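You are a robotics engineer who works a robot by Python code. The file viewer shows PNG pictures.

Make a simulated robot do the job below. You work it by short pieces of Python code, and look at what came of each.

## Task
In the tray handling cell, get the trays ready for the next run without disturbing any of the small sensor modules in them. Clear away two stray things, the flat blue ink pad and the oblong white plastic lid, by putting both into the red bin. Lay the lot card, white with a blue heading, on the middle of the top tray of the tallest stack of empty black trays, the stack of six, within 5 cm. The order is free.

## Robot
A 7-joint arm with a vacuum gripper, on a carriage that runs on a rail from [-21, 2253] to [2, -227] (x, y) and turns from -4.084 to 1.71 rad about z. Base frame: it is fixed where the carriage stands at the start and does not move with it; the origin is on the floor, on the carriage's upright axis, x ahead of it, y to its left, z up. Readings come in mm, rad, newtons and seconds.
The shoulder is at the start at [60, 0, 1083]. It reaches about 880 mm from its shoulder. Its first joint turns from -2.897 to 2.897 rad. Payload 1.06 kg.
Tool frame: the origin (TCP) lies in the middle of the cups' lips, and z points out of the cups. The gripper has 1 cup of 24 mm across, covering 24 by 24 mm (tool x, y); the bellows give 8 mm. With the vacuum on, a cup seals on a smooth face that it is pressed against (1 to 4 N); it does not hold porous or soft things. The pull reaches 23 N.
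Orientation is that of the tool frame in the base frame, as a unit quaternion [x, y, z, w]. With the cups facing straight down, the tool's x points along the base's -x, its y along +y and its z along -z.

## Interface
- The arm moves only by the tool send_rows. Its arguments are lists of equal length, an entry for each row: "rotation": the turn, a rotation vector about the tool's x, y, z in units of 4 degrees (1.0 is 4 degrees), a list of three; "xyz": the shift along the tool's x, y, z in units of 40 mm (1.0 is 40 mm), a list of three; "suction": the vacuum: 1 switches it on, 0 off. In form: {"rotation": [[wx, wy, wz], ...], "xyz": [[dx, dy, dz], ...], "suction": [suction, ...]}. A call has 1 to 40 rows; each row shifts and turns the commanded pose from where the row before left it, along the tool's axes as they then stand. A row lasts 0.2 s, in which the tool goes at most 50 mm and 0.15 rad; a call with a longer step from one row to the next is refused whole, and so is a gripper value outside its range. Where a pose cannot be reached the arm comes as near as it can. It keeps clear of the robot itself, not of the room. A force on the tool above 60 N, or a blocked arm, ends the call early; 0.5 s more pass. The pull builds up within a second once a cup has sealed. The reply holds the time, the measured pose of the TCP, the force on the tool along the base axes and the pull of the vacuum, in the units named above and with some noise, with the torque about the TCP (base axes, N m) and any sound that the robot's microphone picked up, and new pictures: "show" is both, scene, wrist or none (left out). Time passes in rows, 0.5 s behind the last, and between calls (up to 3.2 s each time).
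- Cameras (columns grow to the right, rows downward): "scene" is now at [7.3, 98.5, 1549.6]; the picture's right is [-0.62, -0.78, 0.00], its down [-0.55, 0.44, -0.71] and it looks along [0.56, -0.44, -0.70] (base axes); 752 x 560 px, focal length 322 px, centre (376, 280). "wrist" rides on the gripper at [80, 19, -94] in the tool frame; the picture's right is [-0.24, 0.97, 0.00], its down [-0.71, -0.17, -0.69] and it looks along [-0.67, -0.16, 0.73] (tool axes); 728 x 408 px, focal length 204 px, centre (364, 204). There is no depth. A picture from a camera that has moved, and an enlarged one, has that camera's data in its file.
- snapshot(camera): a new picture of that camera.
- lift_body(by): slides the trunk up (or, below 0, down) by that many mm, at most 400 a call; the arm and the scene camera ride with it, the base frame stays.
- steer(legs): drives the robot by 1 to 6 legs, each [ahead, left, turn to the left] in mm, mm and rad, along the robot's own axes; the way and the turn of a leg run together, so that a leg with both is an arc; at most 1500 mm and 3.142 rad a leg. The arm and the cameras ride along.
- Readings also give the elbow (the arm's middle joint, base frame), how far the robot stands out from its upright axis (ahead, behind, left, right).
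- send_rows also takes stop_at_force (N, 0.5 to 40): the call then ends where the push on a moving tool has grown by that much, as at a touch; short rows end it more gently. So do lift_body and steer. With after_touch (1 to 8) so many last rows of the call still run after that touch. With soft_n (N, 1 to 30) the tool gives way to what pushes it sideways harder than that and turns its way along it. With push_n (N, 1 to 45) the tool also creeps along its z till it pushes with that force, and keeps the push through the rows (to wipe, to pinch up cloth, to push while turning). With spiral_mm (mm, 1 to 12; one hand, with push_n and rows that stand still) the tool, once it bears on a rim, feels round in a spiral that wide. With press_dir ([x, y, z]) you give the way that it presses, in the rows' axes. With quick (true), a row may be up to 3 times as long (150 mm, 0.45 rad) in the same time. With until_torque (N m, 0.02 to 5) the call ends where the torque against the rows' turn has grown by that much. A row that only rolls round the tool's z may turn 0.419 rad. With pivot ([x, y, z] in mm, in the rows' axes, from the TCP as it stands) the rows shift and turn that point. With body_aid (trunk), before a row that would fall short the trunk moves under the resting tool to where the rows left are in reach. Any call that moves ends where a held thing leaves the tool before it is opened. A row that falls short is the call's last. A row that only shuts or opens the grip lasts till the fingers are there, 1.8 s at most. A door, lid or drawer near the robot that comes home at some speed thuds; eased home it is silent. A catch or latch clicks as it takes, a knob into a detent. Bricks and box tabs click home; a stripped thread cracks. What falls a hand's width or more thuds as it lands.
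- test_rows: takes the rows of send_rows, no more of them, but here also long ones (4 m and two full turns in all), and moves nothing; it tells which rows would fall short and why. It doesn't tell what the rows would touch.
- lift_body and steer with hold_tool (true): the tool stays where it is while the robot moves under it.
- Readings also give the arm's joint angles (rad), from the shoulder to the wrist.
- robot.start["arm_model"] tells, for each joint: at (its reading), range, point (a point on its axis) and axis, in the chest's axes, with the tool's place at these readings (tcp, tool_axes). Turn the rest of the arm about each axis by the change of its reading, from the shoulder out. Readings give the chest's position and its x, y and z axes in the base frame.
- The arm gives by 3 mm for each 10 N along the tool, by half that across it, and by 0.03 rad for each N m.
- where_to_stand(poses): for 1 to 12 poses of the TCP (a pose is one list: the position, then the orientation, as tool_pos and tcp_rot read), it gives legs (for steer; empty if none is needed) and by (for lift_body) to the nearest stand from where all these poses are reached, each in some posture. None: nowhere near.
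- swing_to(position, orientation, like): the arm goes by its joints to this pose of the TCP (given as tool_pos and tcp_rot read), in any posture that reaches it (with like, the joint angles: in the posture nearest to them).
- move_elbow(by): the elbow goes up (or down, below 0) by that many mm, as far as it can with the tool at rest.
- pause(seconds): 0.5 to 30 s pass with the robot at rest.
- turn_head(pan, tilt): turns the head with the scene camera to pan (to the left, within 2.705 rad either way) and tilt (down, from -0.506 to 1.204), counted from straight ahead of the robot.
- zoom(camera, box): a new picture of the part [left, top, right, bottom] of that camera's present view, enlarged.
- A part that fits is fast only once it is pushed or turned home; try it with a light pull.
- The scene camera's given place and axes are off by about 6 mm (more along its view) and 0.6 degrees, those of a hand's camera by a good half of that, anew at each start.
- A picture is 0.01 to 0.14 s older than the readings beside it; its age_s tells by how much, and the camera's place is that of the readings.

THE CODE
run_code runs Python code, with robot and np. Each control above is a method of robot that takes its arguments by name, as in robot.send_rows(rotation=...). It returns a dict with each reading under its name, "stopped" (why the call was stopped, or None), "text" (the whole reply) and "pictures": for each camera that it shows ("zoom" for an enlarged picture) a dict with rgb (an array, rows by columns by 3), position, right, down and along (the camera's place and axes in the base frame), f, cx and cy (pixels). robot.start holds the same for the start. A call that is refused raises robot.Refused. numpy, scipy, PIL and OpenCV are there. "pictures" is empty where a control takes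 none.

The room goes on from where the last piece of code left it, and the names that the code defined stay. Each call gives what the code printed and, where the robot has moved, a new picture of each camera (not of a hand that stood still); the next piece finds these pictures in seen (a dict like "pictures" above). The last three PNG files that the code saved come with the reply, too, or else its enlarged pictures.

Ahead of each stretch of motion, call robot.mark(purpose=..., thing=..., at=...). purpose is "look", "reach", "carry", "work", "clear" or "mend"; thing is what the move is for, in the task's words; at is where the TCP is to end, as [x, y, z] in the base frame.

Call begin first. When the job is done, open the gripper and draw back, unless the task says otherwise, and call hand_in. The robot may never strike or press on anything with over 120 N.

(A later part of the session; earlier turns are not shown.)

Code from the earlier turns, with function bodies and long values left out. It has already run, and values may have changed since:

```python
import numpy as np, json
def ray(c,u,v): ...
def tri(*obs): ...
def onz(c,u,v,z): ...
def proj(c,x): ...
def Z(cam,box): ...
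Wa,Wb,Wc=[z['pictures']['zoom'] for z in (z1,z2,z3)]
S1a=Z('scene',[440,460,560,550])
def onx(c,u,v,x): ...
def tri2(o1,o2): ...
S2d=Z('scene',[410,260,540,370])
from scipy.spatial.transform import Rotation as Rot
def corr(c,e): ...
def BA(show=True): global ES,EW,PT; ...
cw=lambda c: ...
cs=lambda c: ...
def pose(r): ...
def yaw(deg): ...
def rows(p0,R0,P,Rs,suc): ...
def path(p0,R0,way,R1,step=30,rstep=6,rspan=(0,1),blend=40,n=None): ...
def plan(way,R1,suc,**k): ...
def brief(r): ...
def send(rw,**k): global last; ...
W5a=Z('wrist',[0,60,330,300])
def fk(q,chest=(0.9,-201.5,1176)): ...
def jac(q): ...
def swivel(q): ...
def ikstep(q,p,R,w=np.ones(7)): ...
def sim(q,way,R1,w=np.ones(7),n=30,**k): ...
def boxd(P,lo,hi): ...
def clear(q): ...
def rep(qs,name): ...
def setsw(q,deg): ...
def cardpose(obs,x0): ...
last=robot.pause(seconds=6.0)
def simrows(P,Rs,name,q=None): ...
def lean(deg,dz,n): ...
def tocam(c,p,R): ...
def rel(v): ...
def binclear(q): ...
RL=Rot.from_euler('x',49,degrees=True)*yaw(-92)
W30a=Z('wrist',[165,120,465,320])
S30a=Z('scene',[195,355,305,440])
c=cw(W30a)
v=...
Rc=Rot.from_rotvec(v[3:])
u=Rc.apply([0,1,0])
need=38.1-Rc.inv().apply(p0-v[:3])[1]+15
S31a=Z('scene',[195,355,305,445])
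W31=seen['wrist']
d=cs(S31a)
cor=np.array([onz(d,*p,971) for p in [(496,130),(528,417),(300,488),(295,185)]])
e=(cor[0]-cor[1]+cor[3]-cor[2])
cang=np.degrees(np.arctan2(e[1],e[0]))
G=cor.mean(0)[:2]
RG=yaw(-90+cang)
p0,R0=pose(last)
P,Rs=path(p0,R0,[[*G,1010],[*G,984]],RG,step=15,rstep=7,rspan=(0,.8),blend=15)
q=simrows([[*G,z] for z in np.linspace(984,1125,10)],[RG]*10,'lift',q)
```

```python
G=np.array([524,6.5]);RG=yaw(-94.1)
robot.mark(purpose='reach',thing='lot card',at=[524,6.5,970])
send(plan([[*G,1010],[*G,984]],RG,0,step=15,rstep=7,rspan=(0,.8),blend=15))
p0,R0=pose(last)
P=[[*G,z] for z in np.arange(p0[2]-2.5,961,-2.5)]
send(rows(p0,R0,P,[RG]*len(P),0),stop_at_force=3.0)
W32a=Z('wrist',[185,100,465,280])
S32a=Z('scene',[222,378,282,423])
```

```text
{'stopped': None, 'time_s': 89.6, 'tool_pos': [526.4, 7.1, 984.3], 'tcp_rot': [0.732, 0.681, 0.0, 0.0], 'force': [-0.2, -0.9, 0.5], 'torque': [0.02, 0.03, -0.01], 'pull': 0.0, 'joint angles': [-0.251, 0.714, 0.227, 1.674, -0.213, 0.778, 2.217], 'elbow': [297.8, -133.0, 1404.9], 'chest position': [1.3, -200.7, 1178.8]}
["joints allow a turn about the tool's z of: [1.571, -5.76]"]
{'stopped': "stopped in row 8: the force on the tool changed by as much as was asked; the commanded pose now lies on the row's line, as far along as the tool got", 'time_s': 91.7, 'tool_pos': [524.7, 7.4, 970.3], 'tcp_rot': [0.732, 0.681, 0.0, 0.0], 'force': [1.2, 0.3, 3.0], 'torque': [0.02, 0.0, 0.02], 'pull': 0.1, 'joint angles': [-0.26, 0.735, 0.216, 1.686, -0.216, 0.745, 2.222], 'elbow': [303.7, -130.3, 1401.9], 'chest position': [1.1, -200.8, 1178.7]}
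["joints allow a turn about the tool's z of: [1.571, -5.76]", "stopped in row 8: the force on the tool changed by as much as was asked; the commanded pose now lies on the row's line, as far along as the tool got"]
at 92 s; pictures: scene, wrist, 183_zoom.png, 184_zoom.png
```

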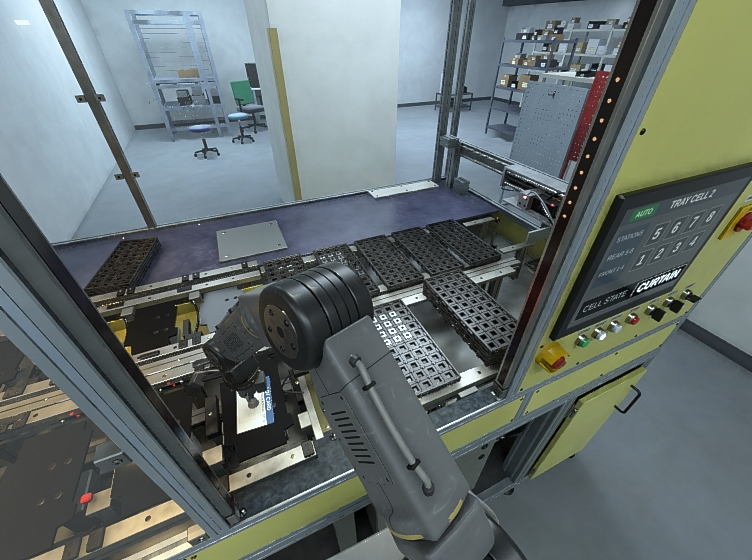

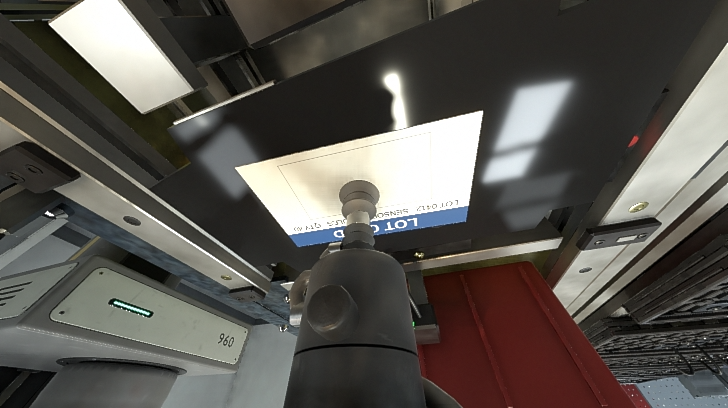

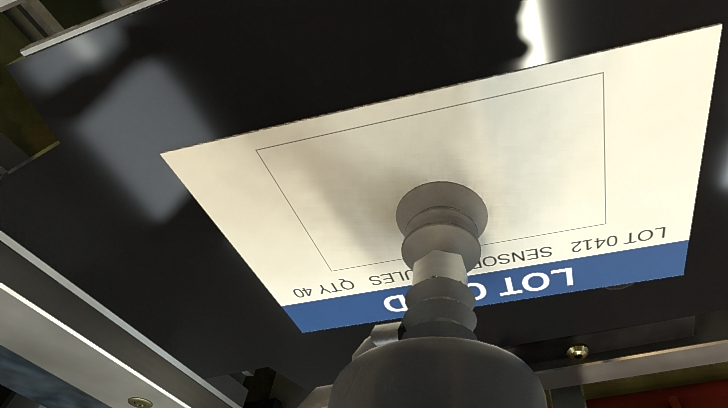

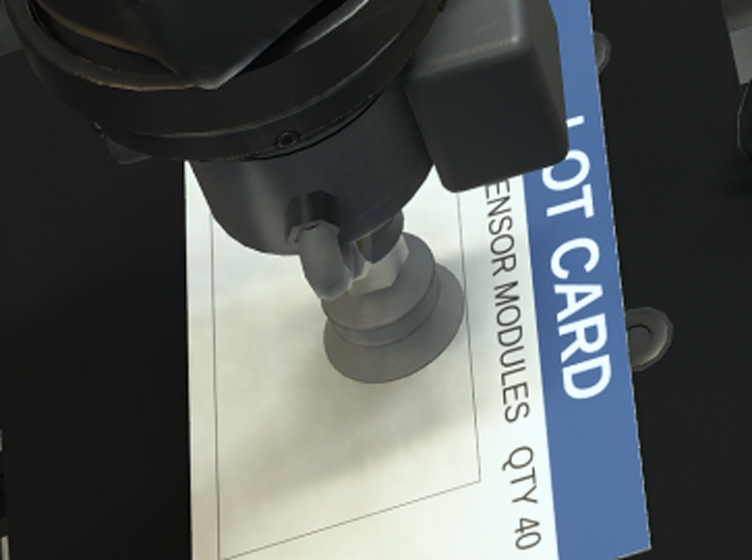

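```python
send(dict(rotation=[[0,0,0]]*3,xyz=[[0,0,0]]*3,suction=[1,1,1]))
W33a=Z('wrist',[215,90,505,270])
```

```text
{'stopped': None, 'time_s': 92.8, 'tool_pos': [524.7, 7.4, 969.9], 'tcp_rot': [0.732, 0.681, 0.0, 0.0], 'force': [0.2, 0.5, 1.4], 'torque': [0.03, 0.01, 0.0], 'pull': 14.8, 'joint angles': [-0.26, 0.735, 0.216, 1.686, -0.216, 0.744, 2.222], 'elbow': [301.1, -128.8, 1399.7], 'chest position': [1.1, -200.8, 1178.8]}
['mean force: [0.01, 0.0, 2.33]', "joints allow a turn about the tool's z of: [1.571, -5.76]"]
at 93 s; pictures: scene, wrist, 187_zoom.png
```

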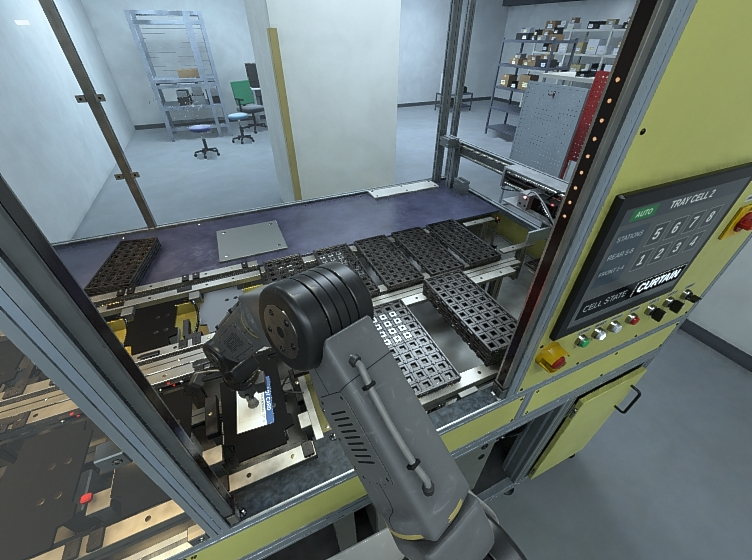

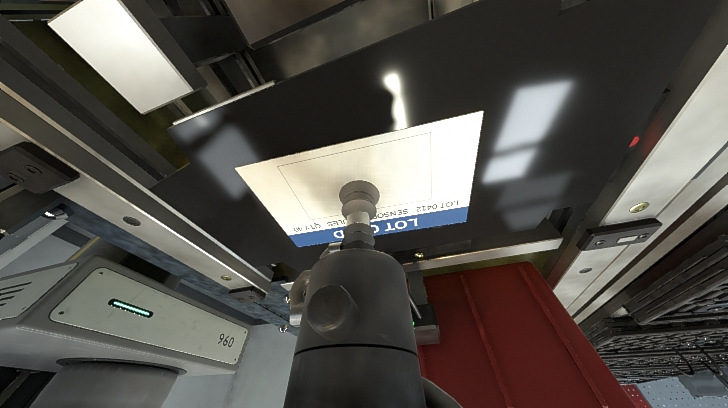

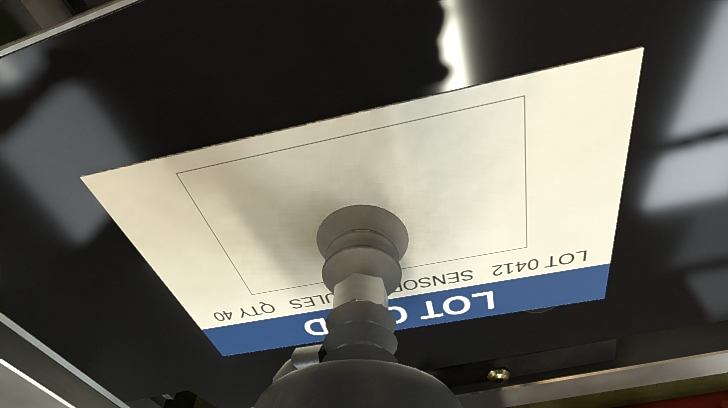

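```python
robot.mark(purpose='carry',thing='lot card',at=[546,-614,1036])
p0,R0=pose(last)
P=[[p0[0],p0[1]+dy,p0[2]+d] for dy,d in ((0,3),(0,9),(0,20),(0,38),(0,62),(-2,88),(-6,114),(-12,138),(-19,156),(-24,166))]
send(rows(p0,R0,P,[R0]*len(P),1))
q=np.array(last['joint angles'])
qe=setsw(sim(q,[[548,-560,1125]],yaw(-90))[-1],24)
qs=[q+(qe-q)*t for t in np.linspace(0,1,11)];rep(qs,'swing')
print([fk(x)[0].round().tolist() for x in qs])
rep(sim(qe,[[546,-614,1075],[546,-614,1036]],yaw(-90)),'place')
for sw in (-15,0,40): print(sw,np.round(clear(setsw(qe,sw))))
```

```text
{'stopped': None, 'time_s': 95.3, 'tool_pos': [521.8, -19.4, 1138.1], 'tcp_rot': [0.732, 0.681, 0.0, 0.0], 'force': [0.0, 0.3, -0.7], 'torque': [-0.03, 0.01, 0.0], 'pull': 15.0, 'joint angles': [-0.194, 0.436, 0.239, 1.627, -0.113, 1.091, 2.101], 'elbow': [229.1, -159.0, 1462.9], 'chest position': [1.2, -200.7, 1178.7]}
["joints allow a turn about the tool's z of: [1.047, -5.76]"]
swing clear R,L [75. 99.] end [ 0.35  0.85 -0.56  1.07  0.42  1.33  0.73] [24. 57.] [ 307. -312. 1372.]
[[522.0, -18.0, 1136.0], [550.0, -68.0, 1131.0], [572.0, -121.0, 1127.0], [589.0, -176.0, 1123.0], [600.0, -233.0, 1120.0], [604.0, -291.0, 1118.0], [603.0, -348.0, 1117.0], [597.0, -405.0, 1117.0], [585.0, -459.0, 1119.0], [568.0, -511.0, 1121.0], [548.0, -560.0, 1125.0]]
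place clear R,L [ 45. 276.] end [ 0.47  1.05 -0.52  0.94  0.47  1.25  0.66] [26. 52.] [ 323. -356. 1312.]
-15 [ 24. 294.]
0 [ 45. 292.]
40 [ 92. 261.]
at 95 s; pictures: scene, wrist
```

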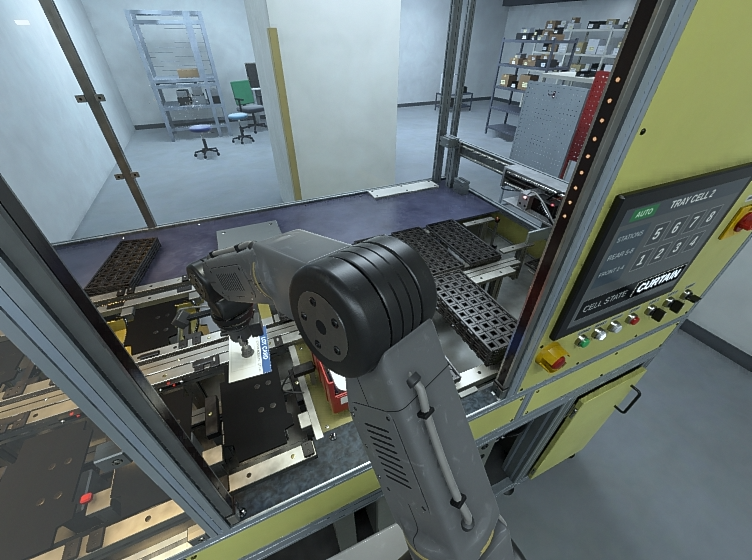

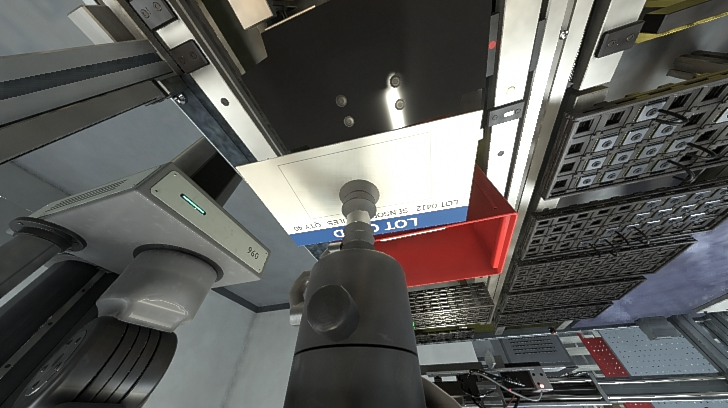

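```python
last=robot.swing_to(position=[548,-560,1125],orientation=yaw(-90).as_quat().tolist(),like=qe.tolist());brief(last)
q=np.array(last['joint angles']);print(swivel(q),clear(q))
rep(sim(q,[[546,-614,1075],[546,-614,1036]],yaw(-90)),'place')
S34a=Z('scene',[400,220,560,380])
```

```text
{'stopped': None, 'time_s': 97.3, 'tool_pos': [547.2, -560.5, 1124.9], 'tcp_rot': [0.707, 0.707, -0.002, 0.001], 'force': [-0.4, -1.1, 1.2], 'torque': [0.01, 0.03, -0.02], 'pull': 14.8, 'joint angles': [0.356, 0.838, -0.532, 1.075, 0.398, 1.321, 0.733], 'elbow': [305.7, -311.2, 1375.0], 'chest position': [1.1, -200.6, 1178.6]}
(np.float64(22.80780628088958), np.float64(55.02816963213249)) (np.float64(74.79434470959445), np.float64(276.2061383950237))
place clear R,L [ 44. 276.] end [ 0.48  1.05 -0.49  0.94  0.45  1.25  0.67] [24. 50.] [ 321. -358. 1313.]
at 97 s; pictures: scene, wrist, 192_zoom.png
```

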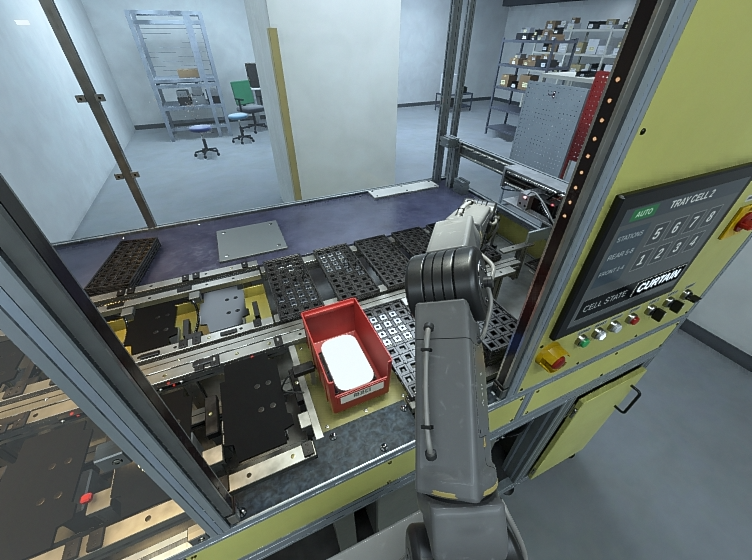

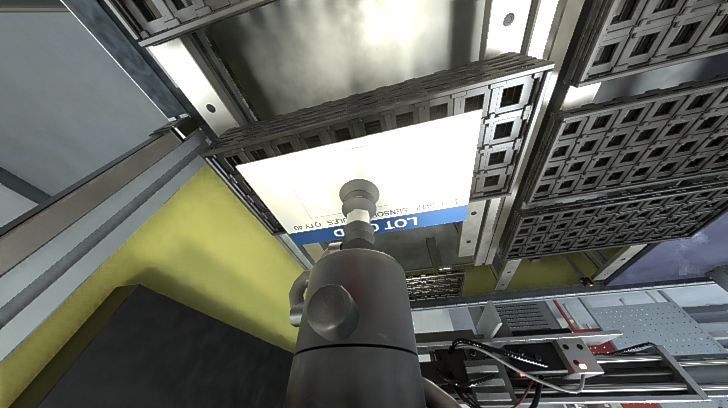

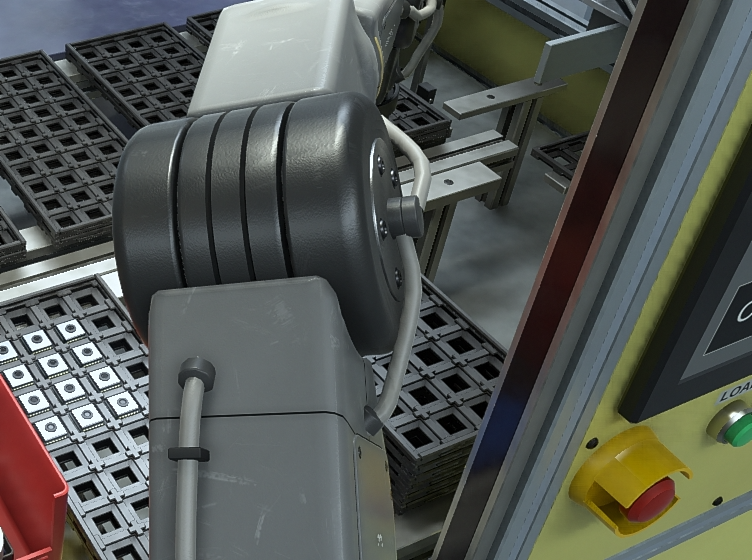

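```python
W34=seen['wrist'];c=cw(W34)
fl=tri((c,554,64),(cw(Wb),487,264),(cs(S2d),117,95),(cs(S1a),147,152))
fr=tri((c,510,195),(cs(S2d),299,44),(cs(S1a),353,64))
nl=tri((c,201,154),(cw(W5a),192,38),(cs(S2d),462,462),(cw(Wb),337,69))
print(fl,fr,nl,(fr[0]+nl[0])/2)
cor=np.array([onz(c,*p,last['tool_pos'][2]) for p in [(466,221),(297,247),(236,167),(482,110)]]);print(cor,cor.mean(0)-last['tool_pos'])
W34a=Z('wrist',[400,30,600,210])
```

```text
(array([ 693.6, -539.7, 1043.7]), [3.4, 3.8, 1.3, 0.2]) (array([ 701. , -678.3, 1037.3]), [3.7, 1.4, 2.4]) (array([ 384.8, -544.2, 1041.2]), [4.7, 2.4, 1.7, 1.0]) [ 542.9  -611.25 1039.25]
[[ 612.6 -598.7 1124.9]
 [ 483.1 -599.5 1124.9]
 [ 484.8 -522.  1124.9]
 [ 611.9 -521.6 1124.9]] [0.9  0.05 0.  ]
at 97 s; pictures: 194_zoom.png
```

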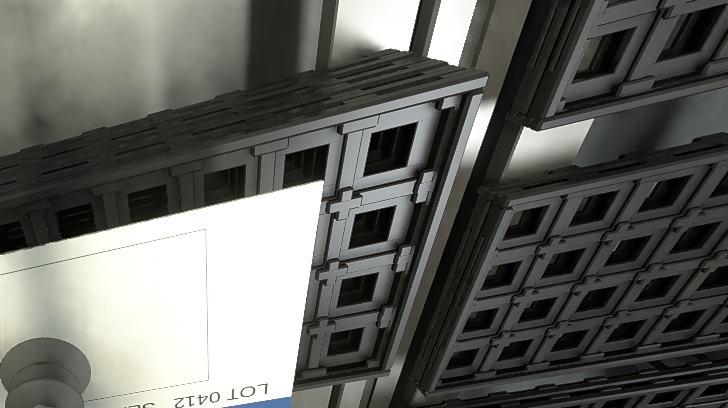

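```python
robot.mark(purpose='carry',thing='lot card',at=[541,-610,1040])
send(plan([[541,-610,1085],[541,-610,1056]],yaw(-90),1,step=20,blend=20))
p0,R0=pose(last)
if last['stopped'] is None and np.linalg.norm(last['force'])<3:
    P=[[541,-610,z] for z in np.arange(p0[2]-2.5,1026,-2.5)]
    send(rows(p0,R0,P,[yaw(-90)]*len(P),1),stop_at_force=2.0)
W35a=Z('wrist',[130,20,640,300])
```

```text
{'stopped': None, 'time_s': 98.8, 'tool_pos': [541.6, -608.8, 1058.1], 'tcp_rot': [0.707, 0.707, 0.003, -0.002], 'force': [0.2, 0.1, -0.4], 'torque': [0.01, 0.02, -0.02], 'pull': 14.9, 'joint angles': [0.475, 1.0, -0.492, 0.967, 0.436, 1.265, 0.672], 'elbow': [315.6, -350.3, 1331.3], 'chest position': [1.2, -200.8, 1178.6]}
["joints allow a turn about the tool's z of: [2.443, -4.014]"]
{'stopped': "stopped in row 10: the force on the tool changed by as much as was asked; the commanded pose now lies on the row's line, as far along as the tool got", 'time_s': 101.3, 'tool_pos': [540.2, -609.5, 1035.8], 'tcp_rot': [0.708, 0.706, -0.001, 0.0], 'force': [-0.2, -0.3, 0.0], 'torque': [0.04, 0.01, 0.01], 'pull': 15.0, 'joint angles': [0.471, 1.021, -0.487, 0.993, 0.438, 1.218, 0.667], 'elbow': [318.7, -355.0, 1321.4], 'chest position': [1.2, -200.7, 1178.6]}
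["joints allow a turn about the tool's z of: [2.443, -4.014]", "stopped in row 10: the force on the tool changed by as much as was asked; the commanded pose now lies on the row's line, as far along as the tool got"]
at 101 s; pictures: scene, wrist, 197_zoom.png
```

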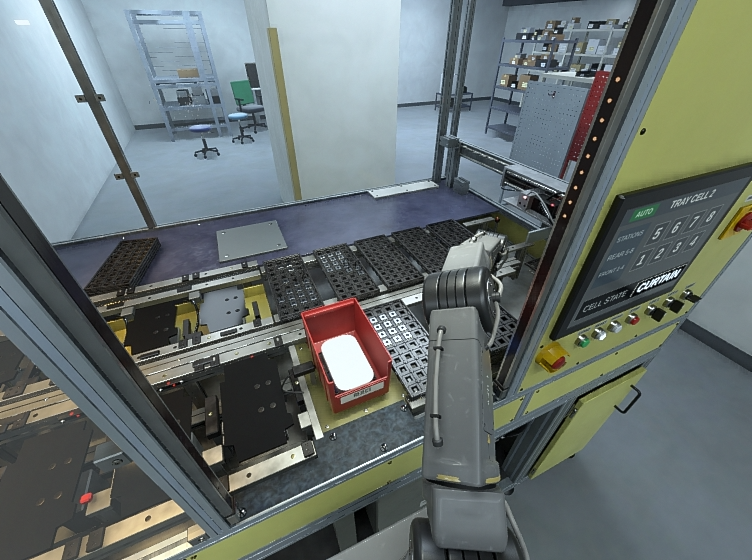

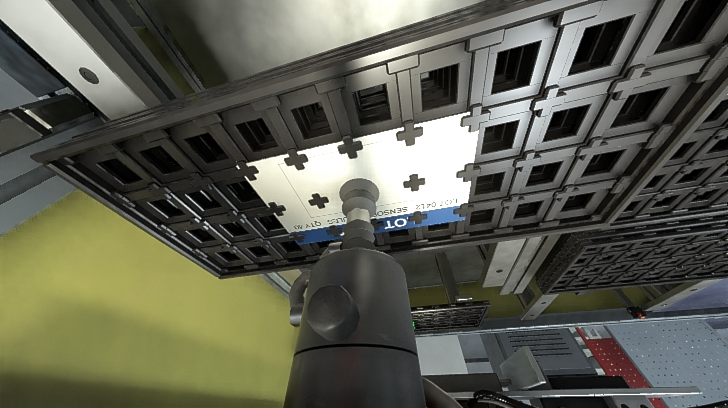

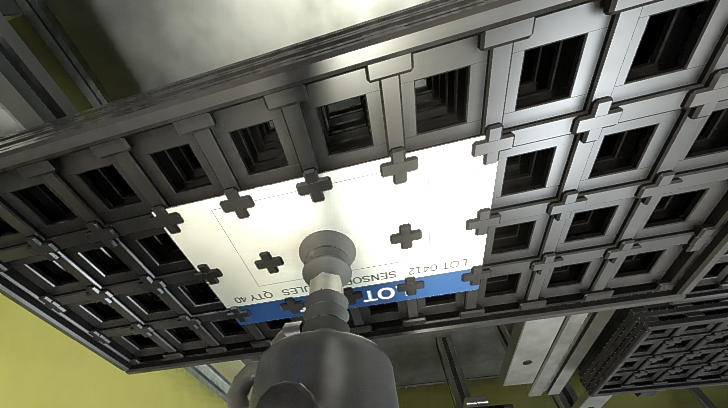

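```python
robot.mark(purpose='clear',thing='lot card',at=[225,-420,1340])
send(dict(rotation=[[0,0,0]]*3,xyz=[[0,0,0]]*3,suction=[0,0,0]))
if last['pull']<1:
    send(plan([[540,-609,1085],[505,-500,1160]],yaw(-90),0,step=30,blend=25))
    W36a=Z('wrist',[200,120,560,320])
    q=np.array(last['joint angles'])
    rep(sim(q,[[440,-410,1230],[225,-420,1340]],yaw(-90),blend=60),'out')
```

```text
{'stopped': None, 'time_s': 102.5, 'tool_pos': [540.8, -609.9, 1036.1], 'tcp_rot': [0.708, 0.706, -0.001, 0.0], 'force': [0.0, -1.3, 0.3], 'torque': [0.01, 0.0, 0.01], 'pull': 0.1, 'joint angles': [0.473, 1.025, -0.487, 0.984, 0.438, 1.222, 0.668], 'elbow': [317.9, -354.3, 1321.7], 'chest position': [1.2, -200.7, 1178.6]}
['mean force: [-0.17, -0.14, 0.95]', "joints allow a turn about the tool's z of: [2.443, -4.014]"]
{'stopped': None, 'time_s': 104.5, 'tool_pos': [502.8, -496.3, 1161.1], 'tcp_rot': [0.708, 0.706, -0.001, 0.0], 'force': [-0.9, 0.0, -0.5], 'torque': [-0.02, -0.03, 0.0], 'pull': 0.0, 'joint angles': [0.204, 0.565, -0.559, 1.429, 0.304, 1.232, 0.777], 'elbow': [257.3, -262.5, 1441.7], 'chest position': [1.2, -200.8, 1178.6]}
["joints allow a turn about the tool's z of: [2.618, -4.189]"]
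out clear R,L [ 67. 247.] end [ 0.05 -0.44 -0.59  1.91 -0.24  1.61  0.97] [ -23. -101.] [ -55. -216. 1488.]
at 104 s; pictures: scene, wrist, 201_zoom.png
```

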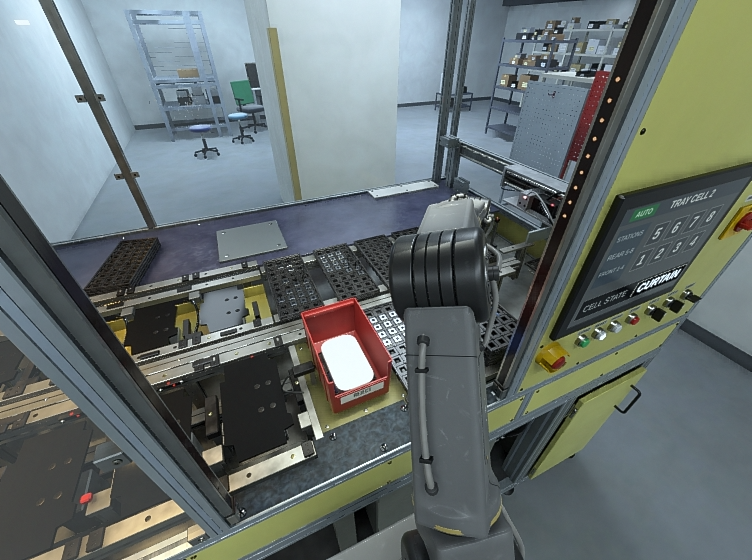

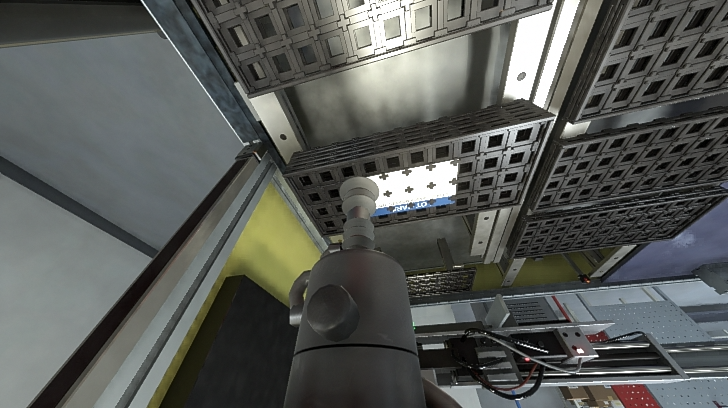

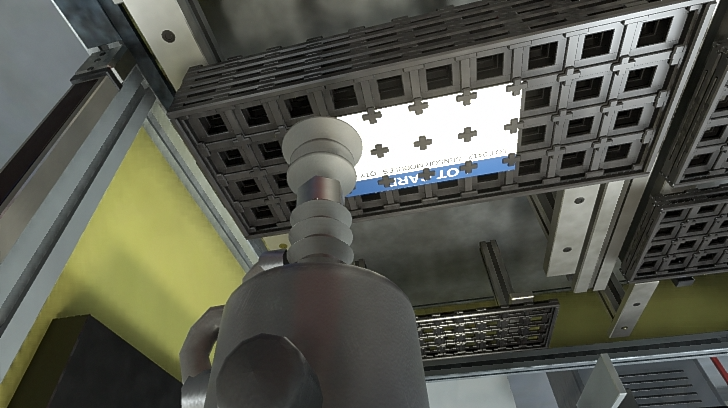

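```python
c=cw(W36a)
print('card',[onz(c,*p,1036) for p in [(522,83),(516,168),(335,117)]],'tray',[onz(c,*p,1041) for p in [(168,115),(251,236),(647,173)]])
rw=plan([[440,-410,1220],[240,-410,1300]],yaw(-90),0,step=40,blend=60)
rep(sim(np.array(last['joint angles']),[[440,-410,1220],[240,-410,1300]],yaw(-90),blend=60),'out')
t=robot.test_rows(**rw)['text'];print(t)
if t.startswith('every'):
    robot.mark(purpose='clear',thing='lot card',at=[240,-410,1300])
    send(rw)
    Sf1=Z('scene',[290,255,530,420])
    Sf2=Z('scene',[255,235,395,325])
    Sf3=Z('scene',[295,290,455,415])
```

```text
card [array([ 605.5, -571.7, 1036. ]), array([ 606.9, -645.4, 1036. ]), array([ 488.1, -570.1, 1036. ])] tray [array([ 385.5, -540.4, 1041. ]), array([ 391.9, -670.3, 1041. ]), array([ 697.8, -667.3, 1041. ])]
out clear R,L [ 74. 247.] end [ 0.04 -0.43 -0.58  2.02 -0.23  1.49  1.01] [-21. -95.] [ -51. -217. 1490.]
every row is in reach
{'stopped': None, 'time_s': 107.1, 'tool_pos': [240.5, -417.7, 1295.3], 'tcp_rot': [0.704, 0.71, 0.001, 0.003], 'force': [-0.1, 0.5, -0.2], 'torque': [0.02, -0.02, 0.01], 'pull': 0.2, 'joint angles': [0.047, -0.422, -0.6, 2.032, -0.234, 1.461, 0.979], 'elbow': [-44.2, -217.5, 1493.4], 'chest position': [1.3, -200.7, 1179.0]}
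["joints allow a turn about the tool's z of: [2.269, -4.712]"]
at 107 s; pictures: scene, wrist, 205_zoom.png, 206_zoom.png, 207_zoom.png
```

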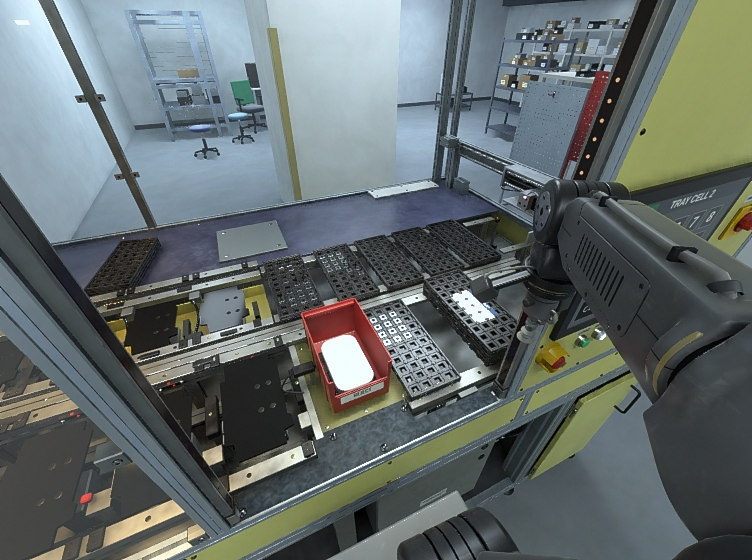

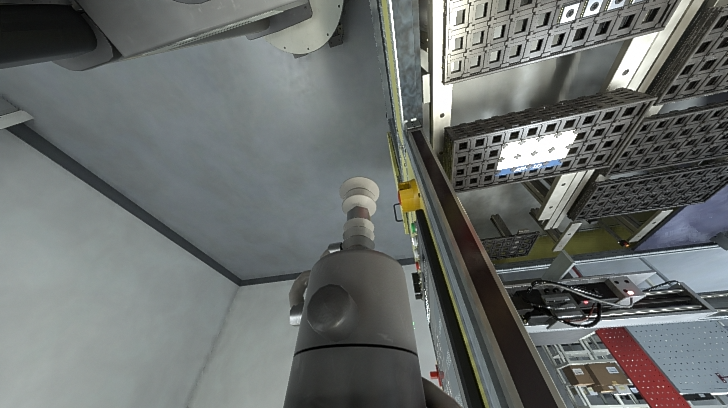

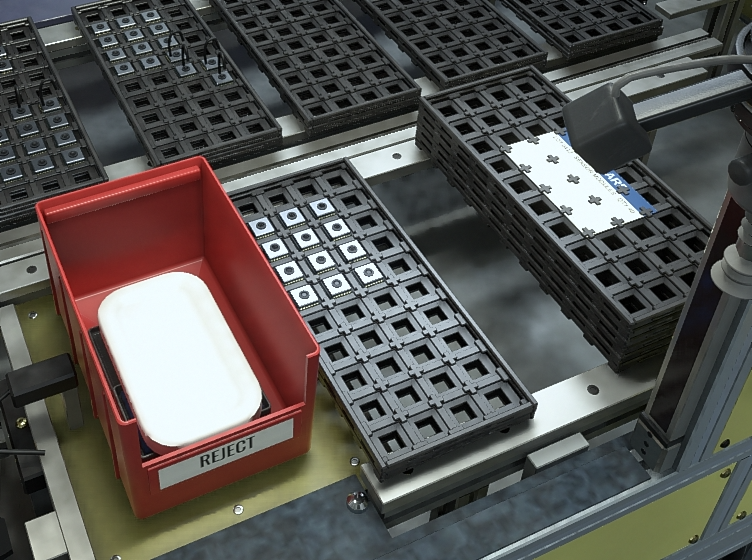

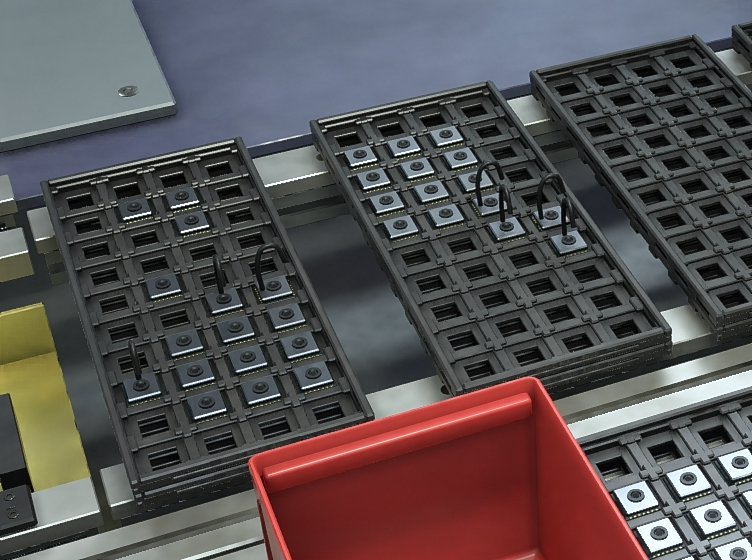

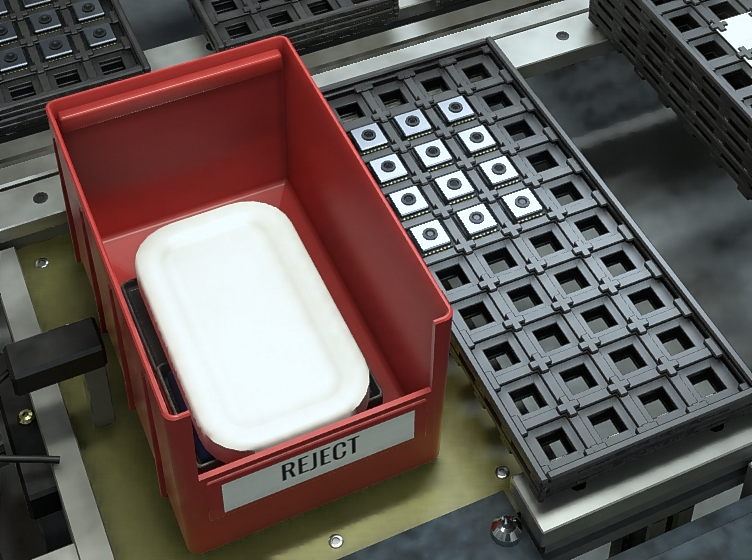

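Request:
hand_in()

```text
Handed in.
```

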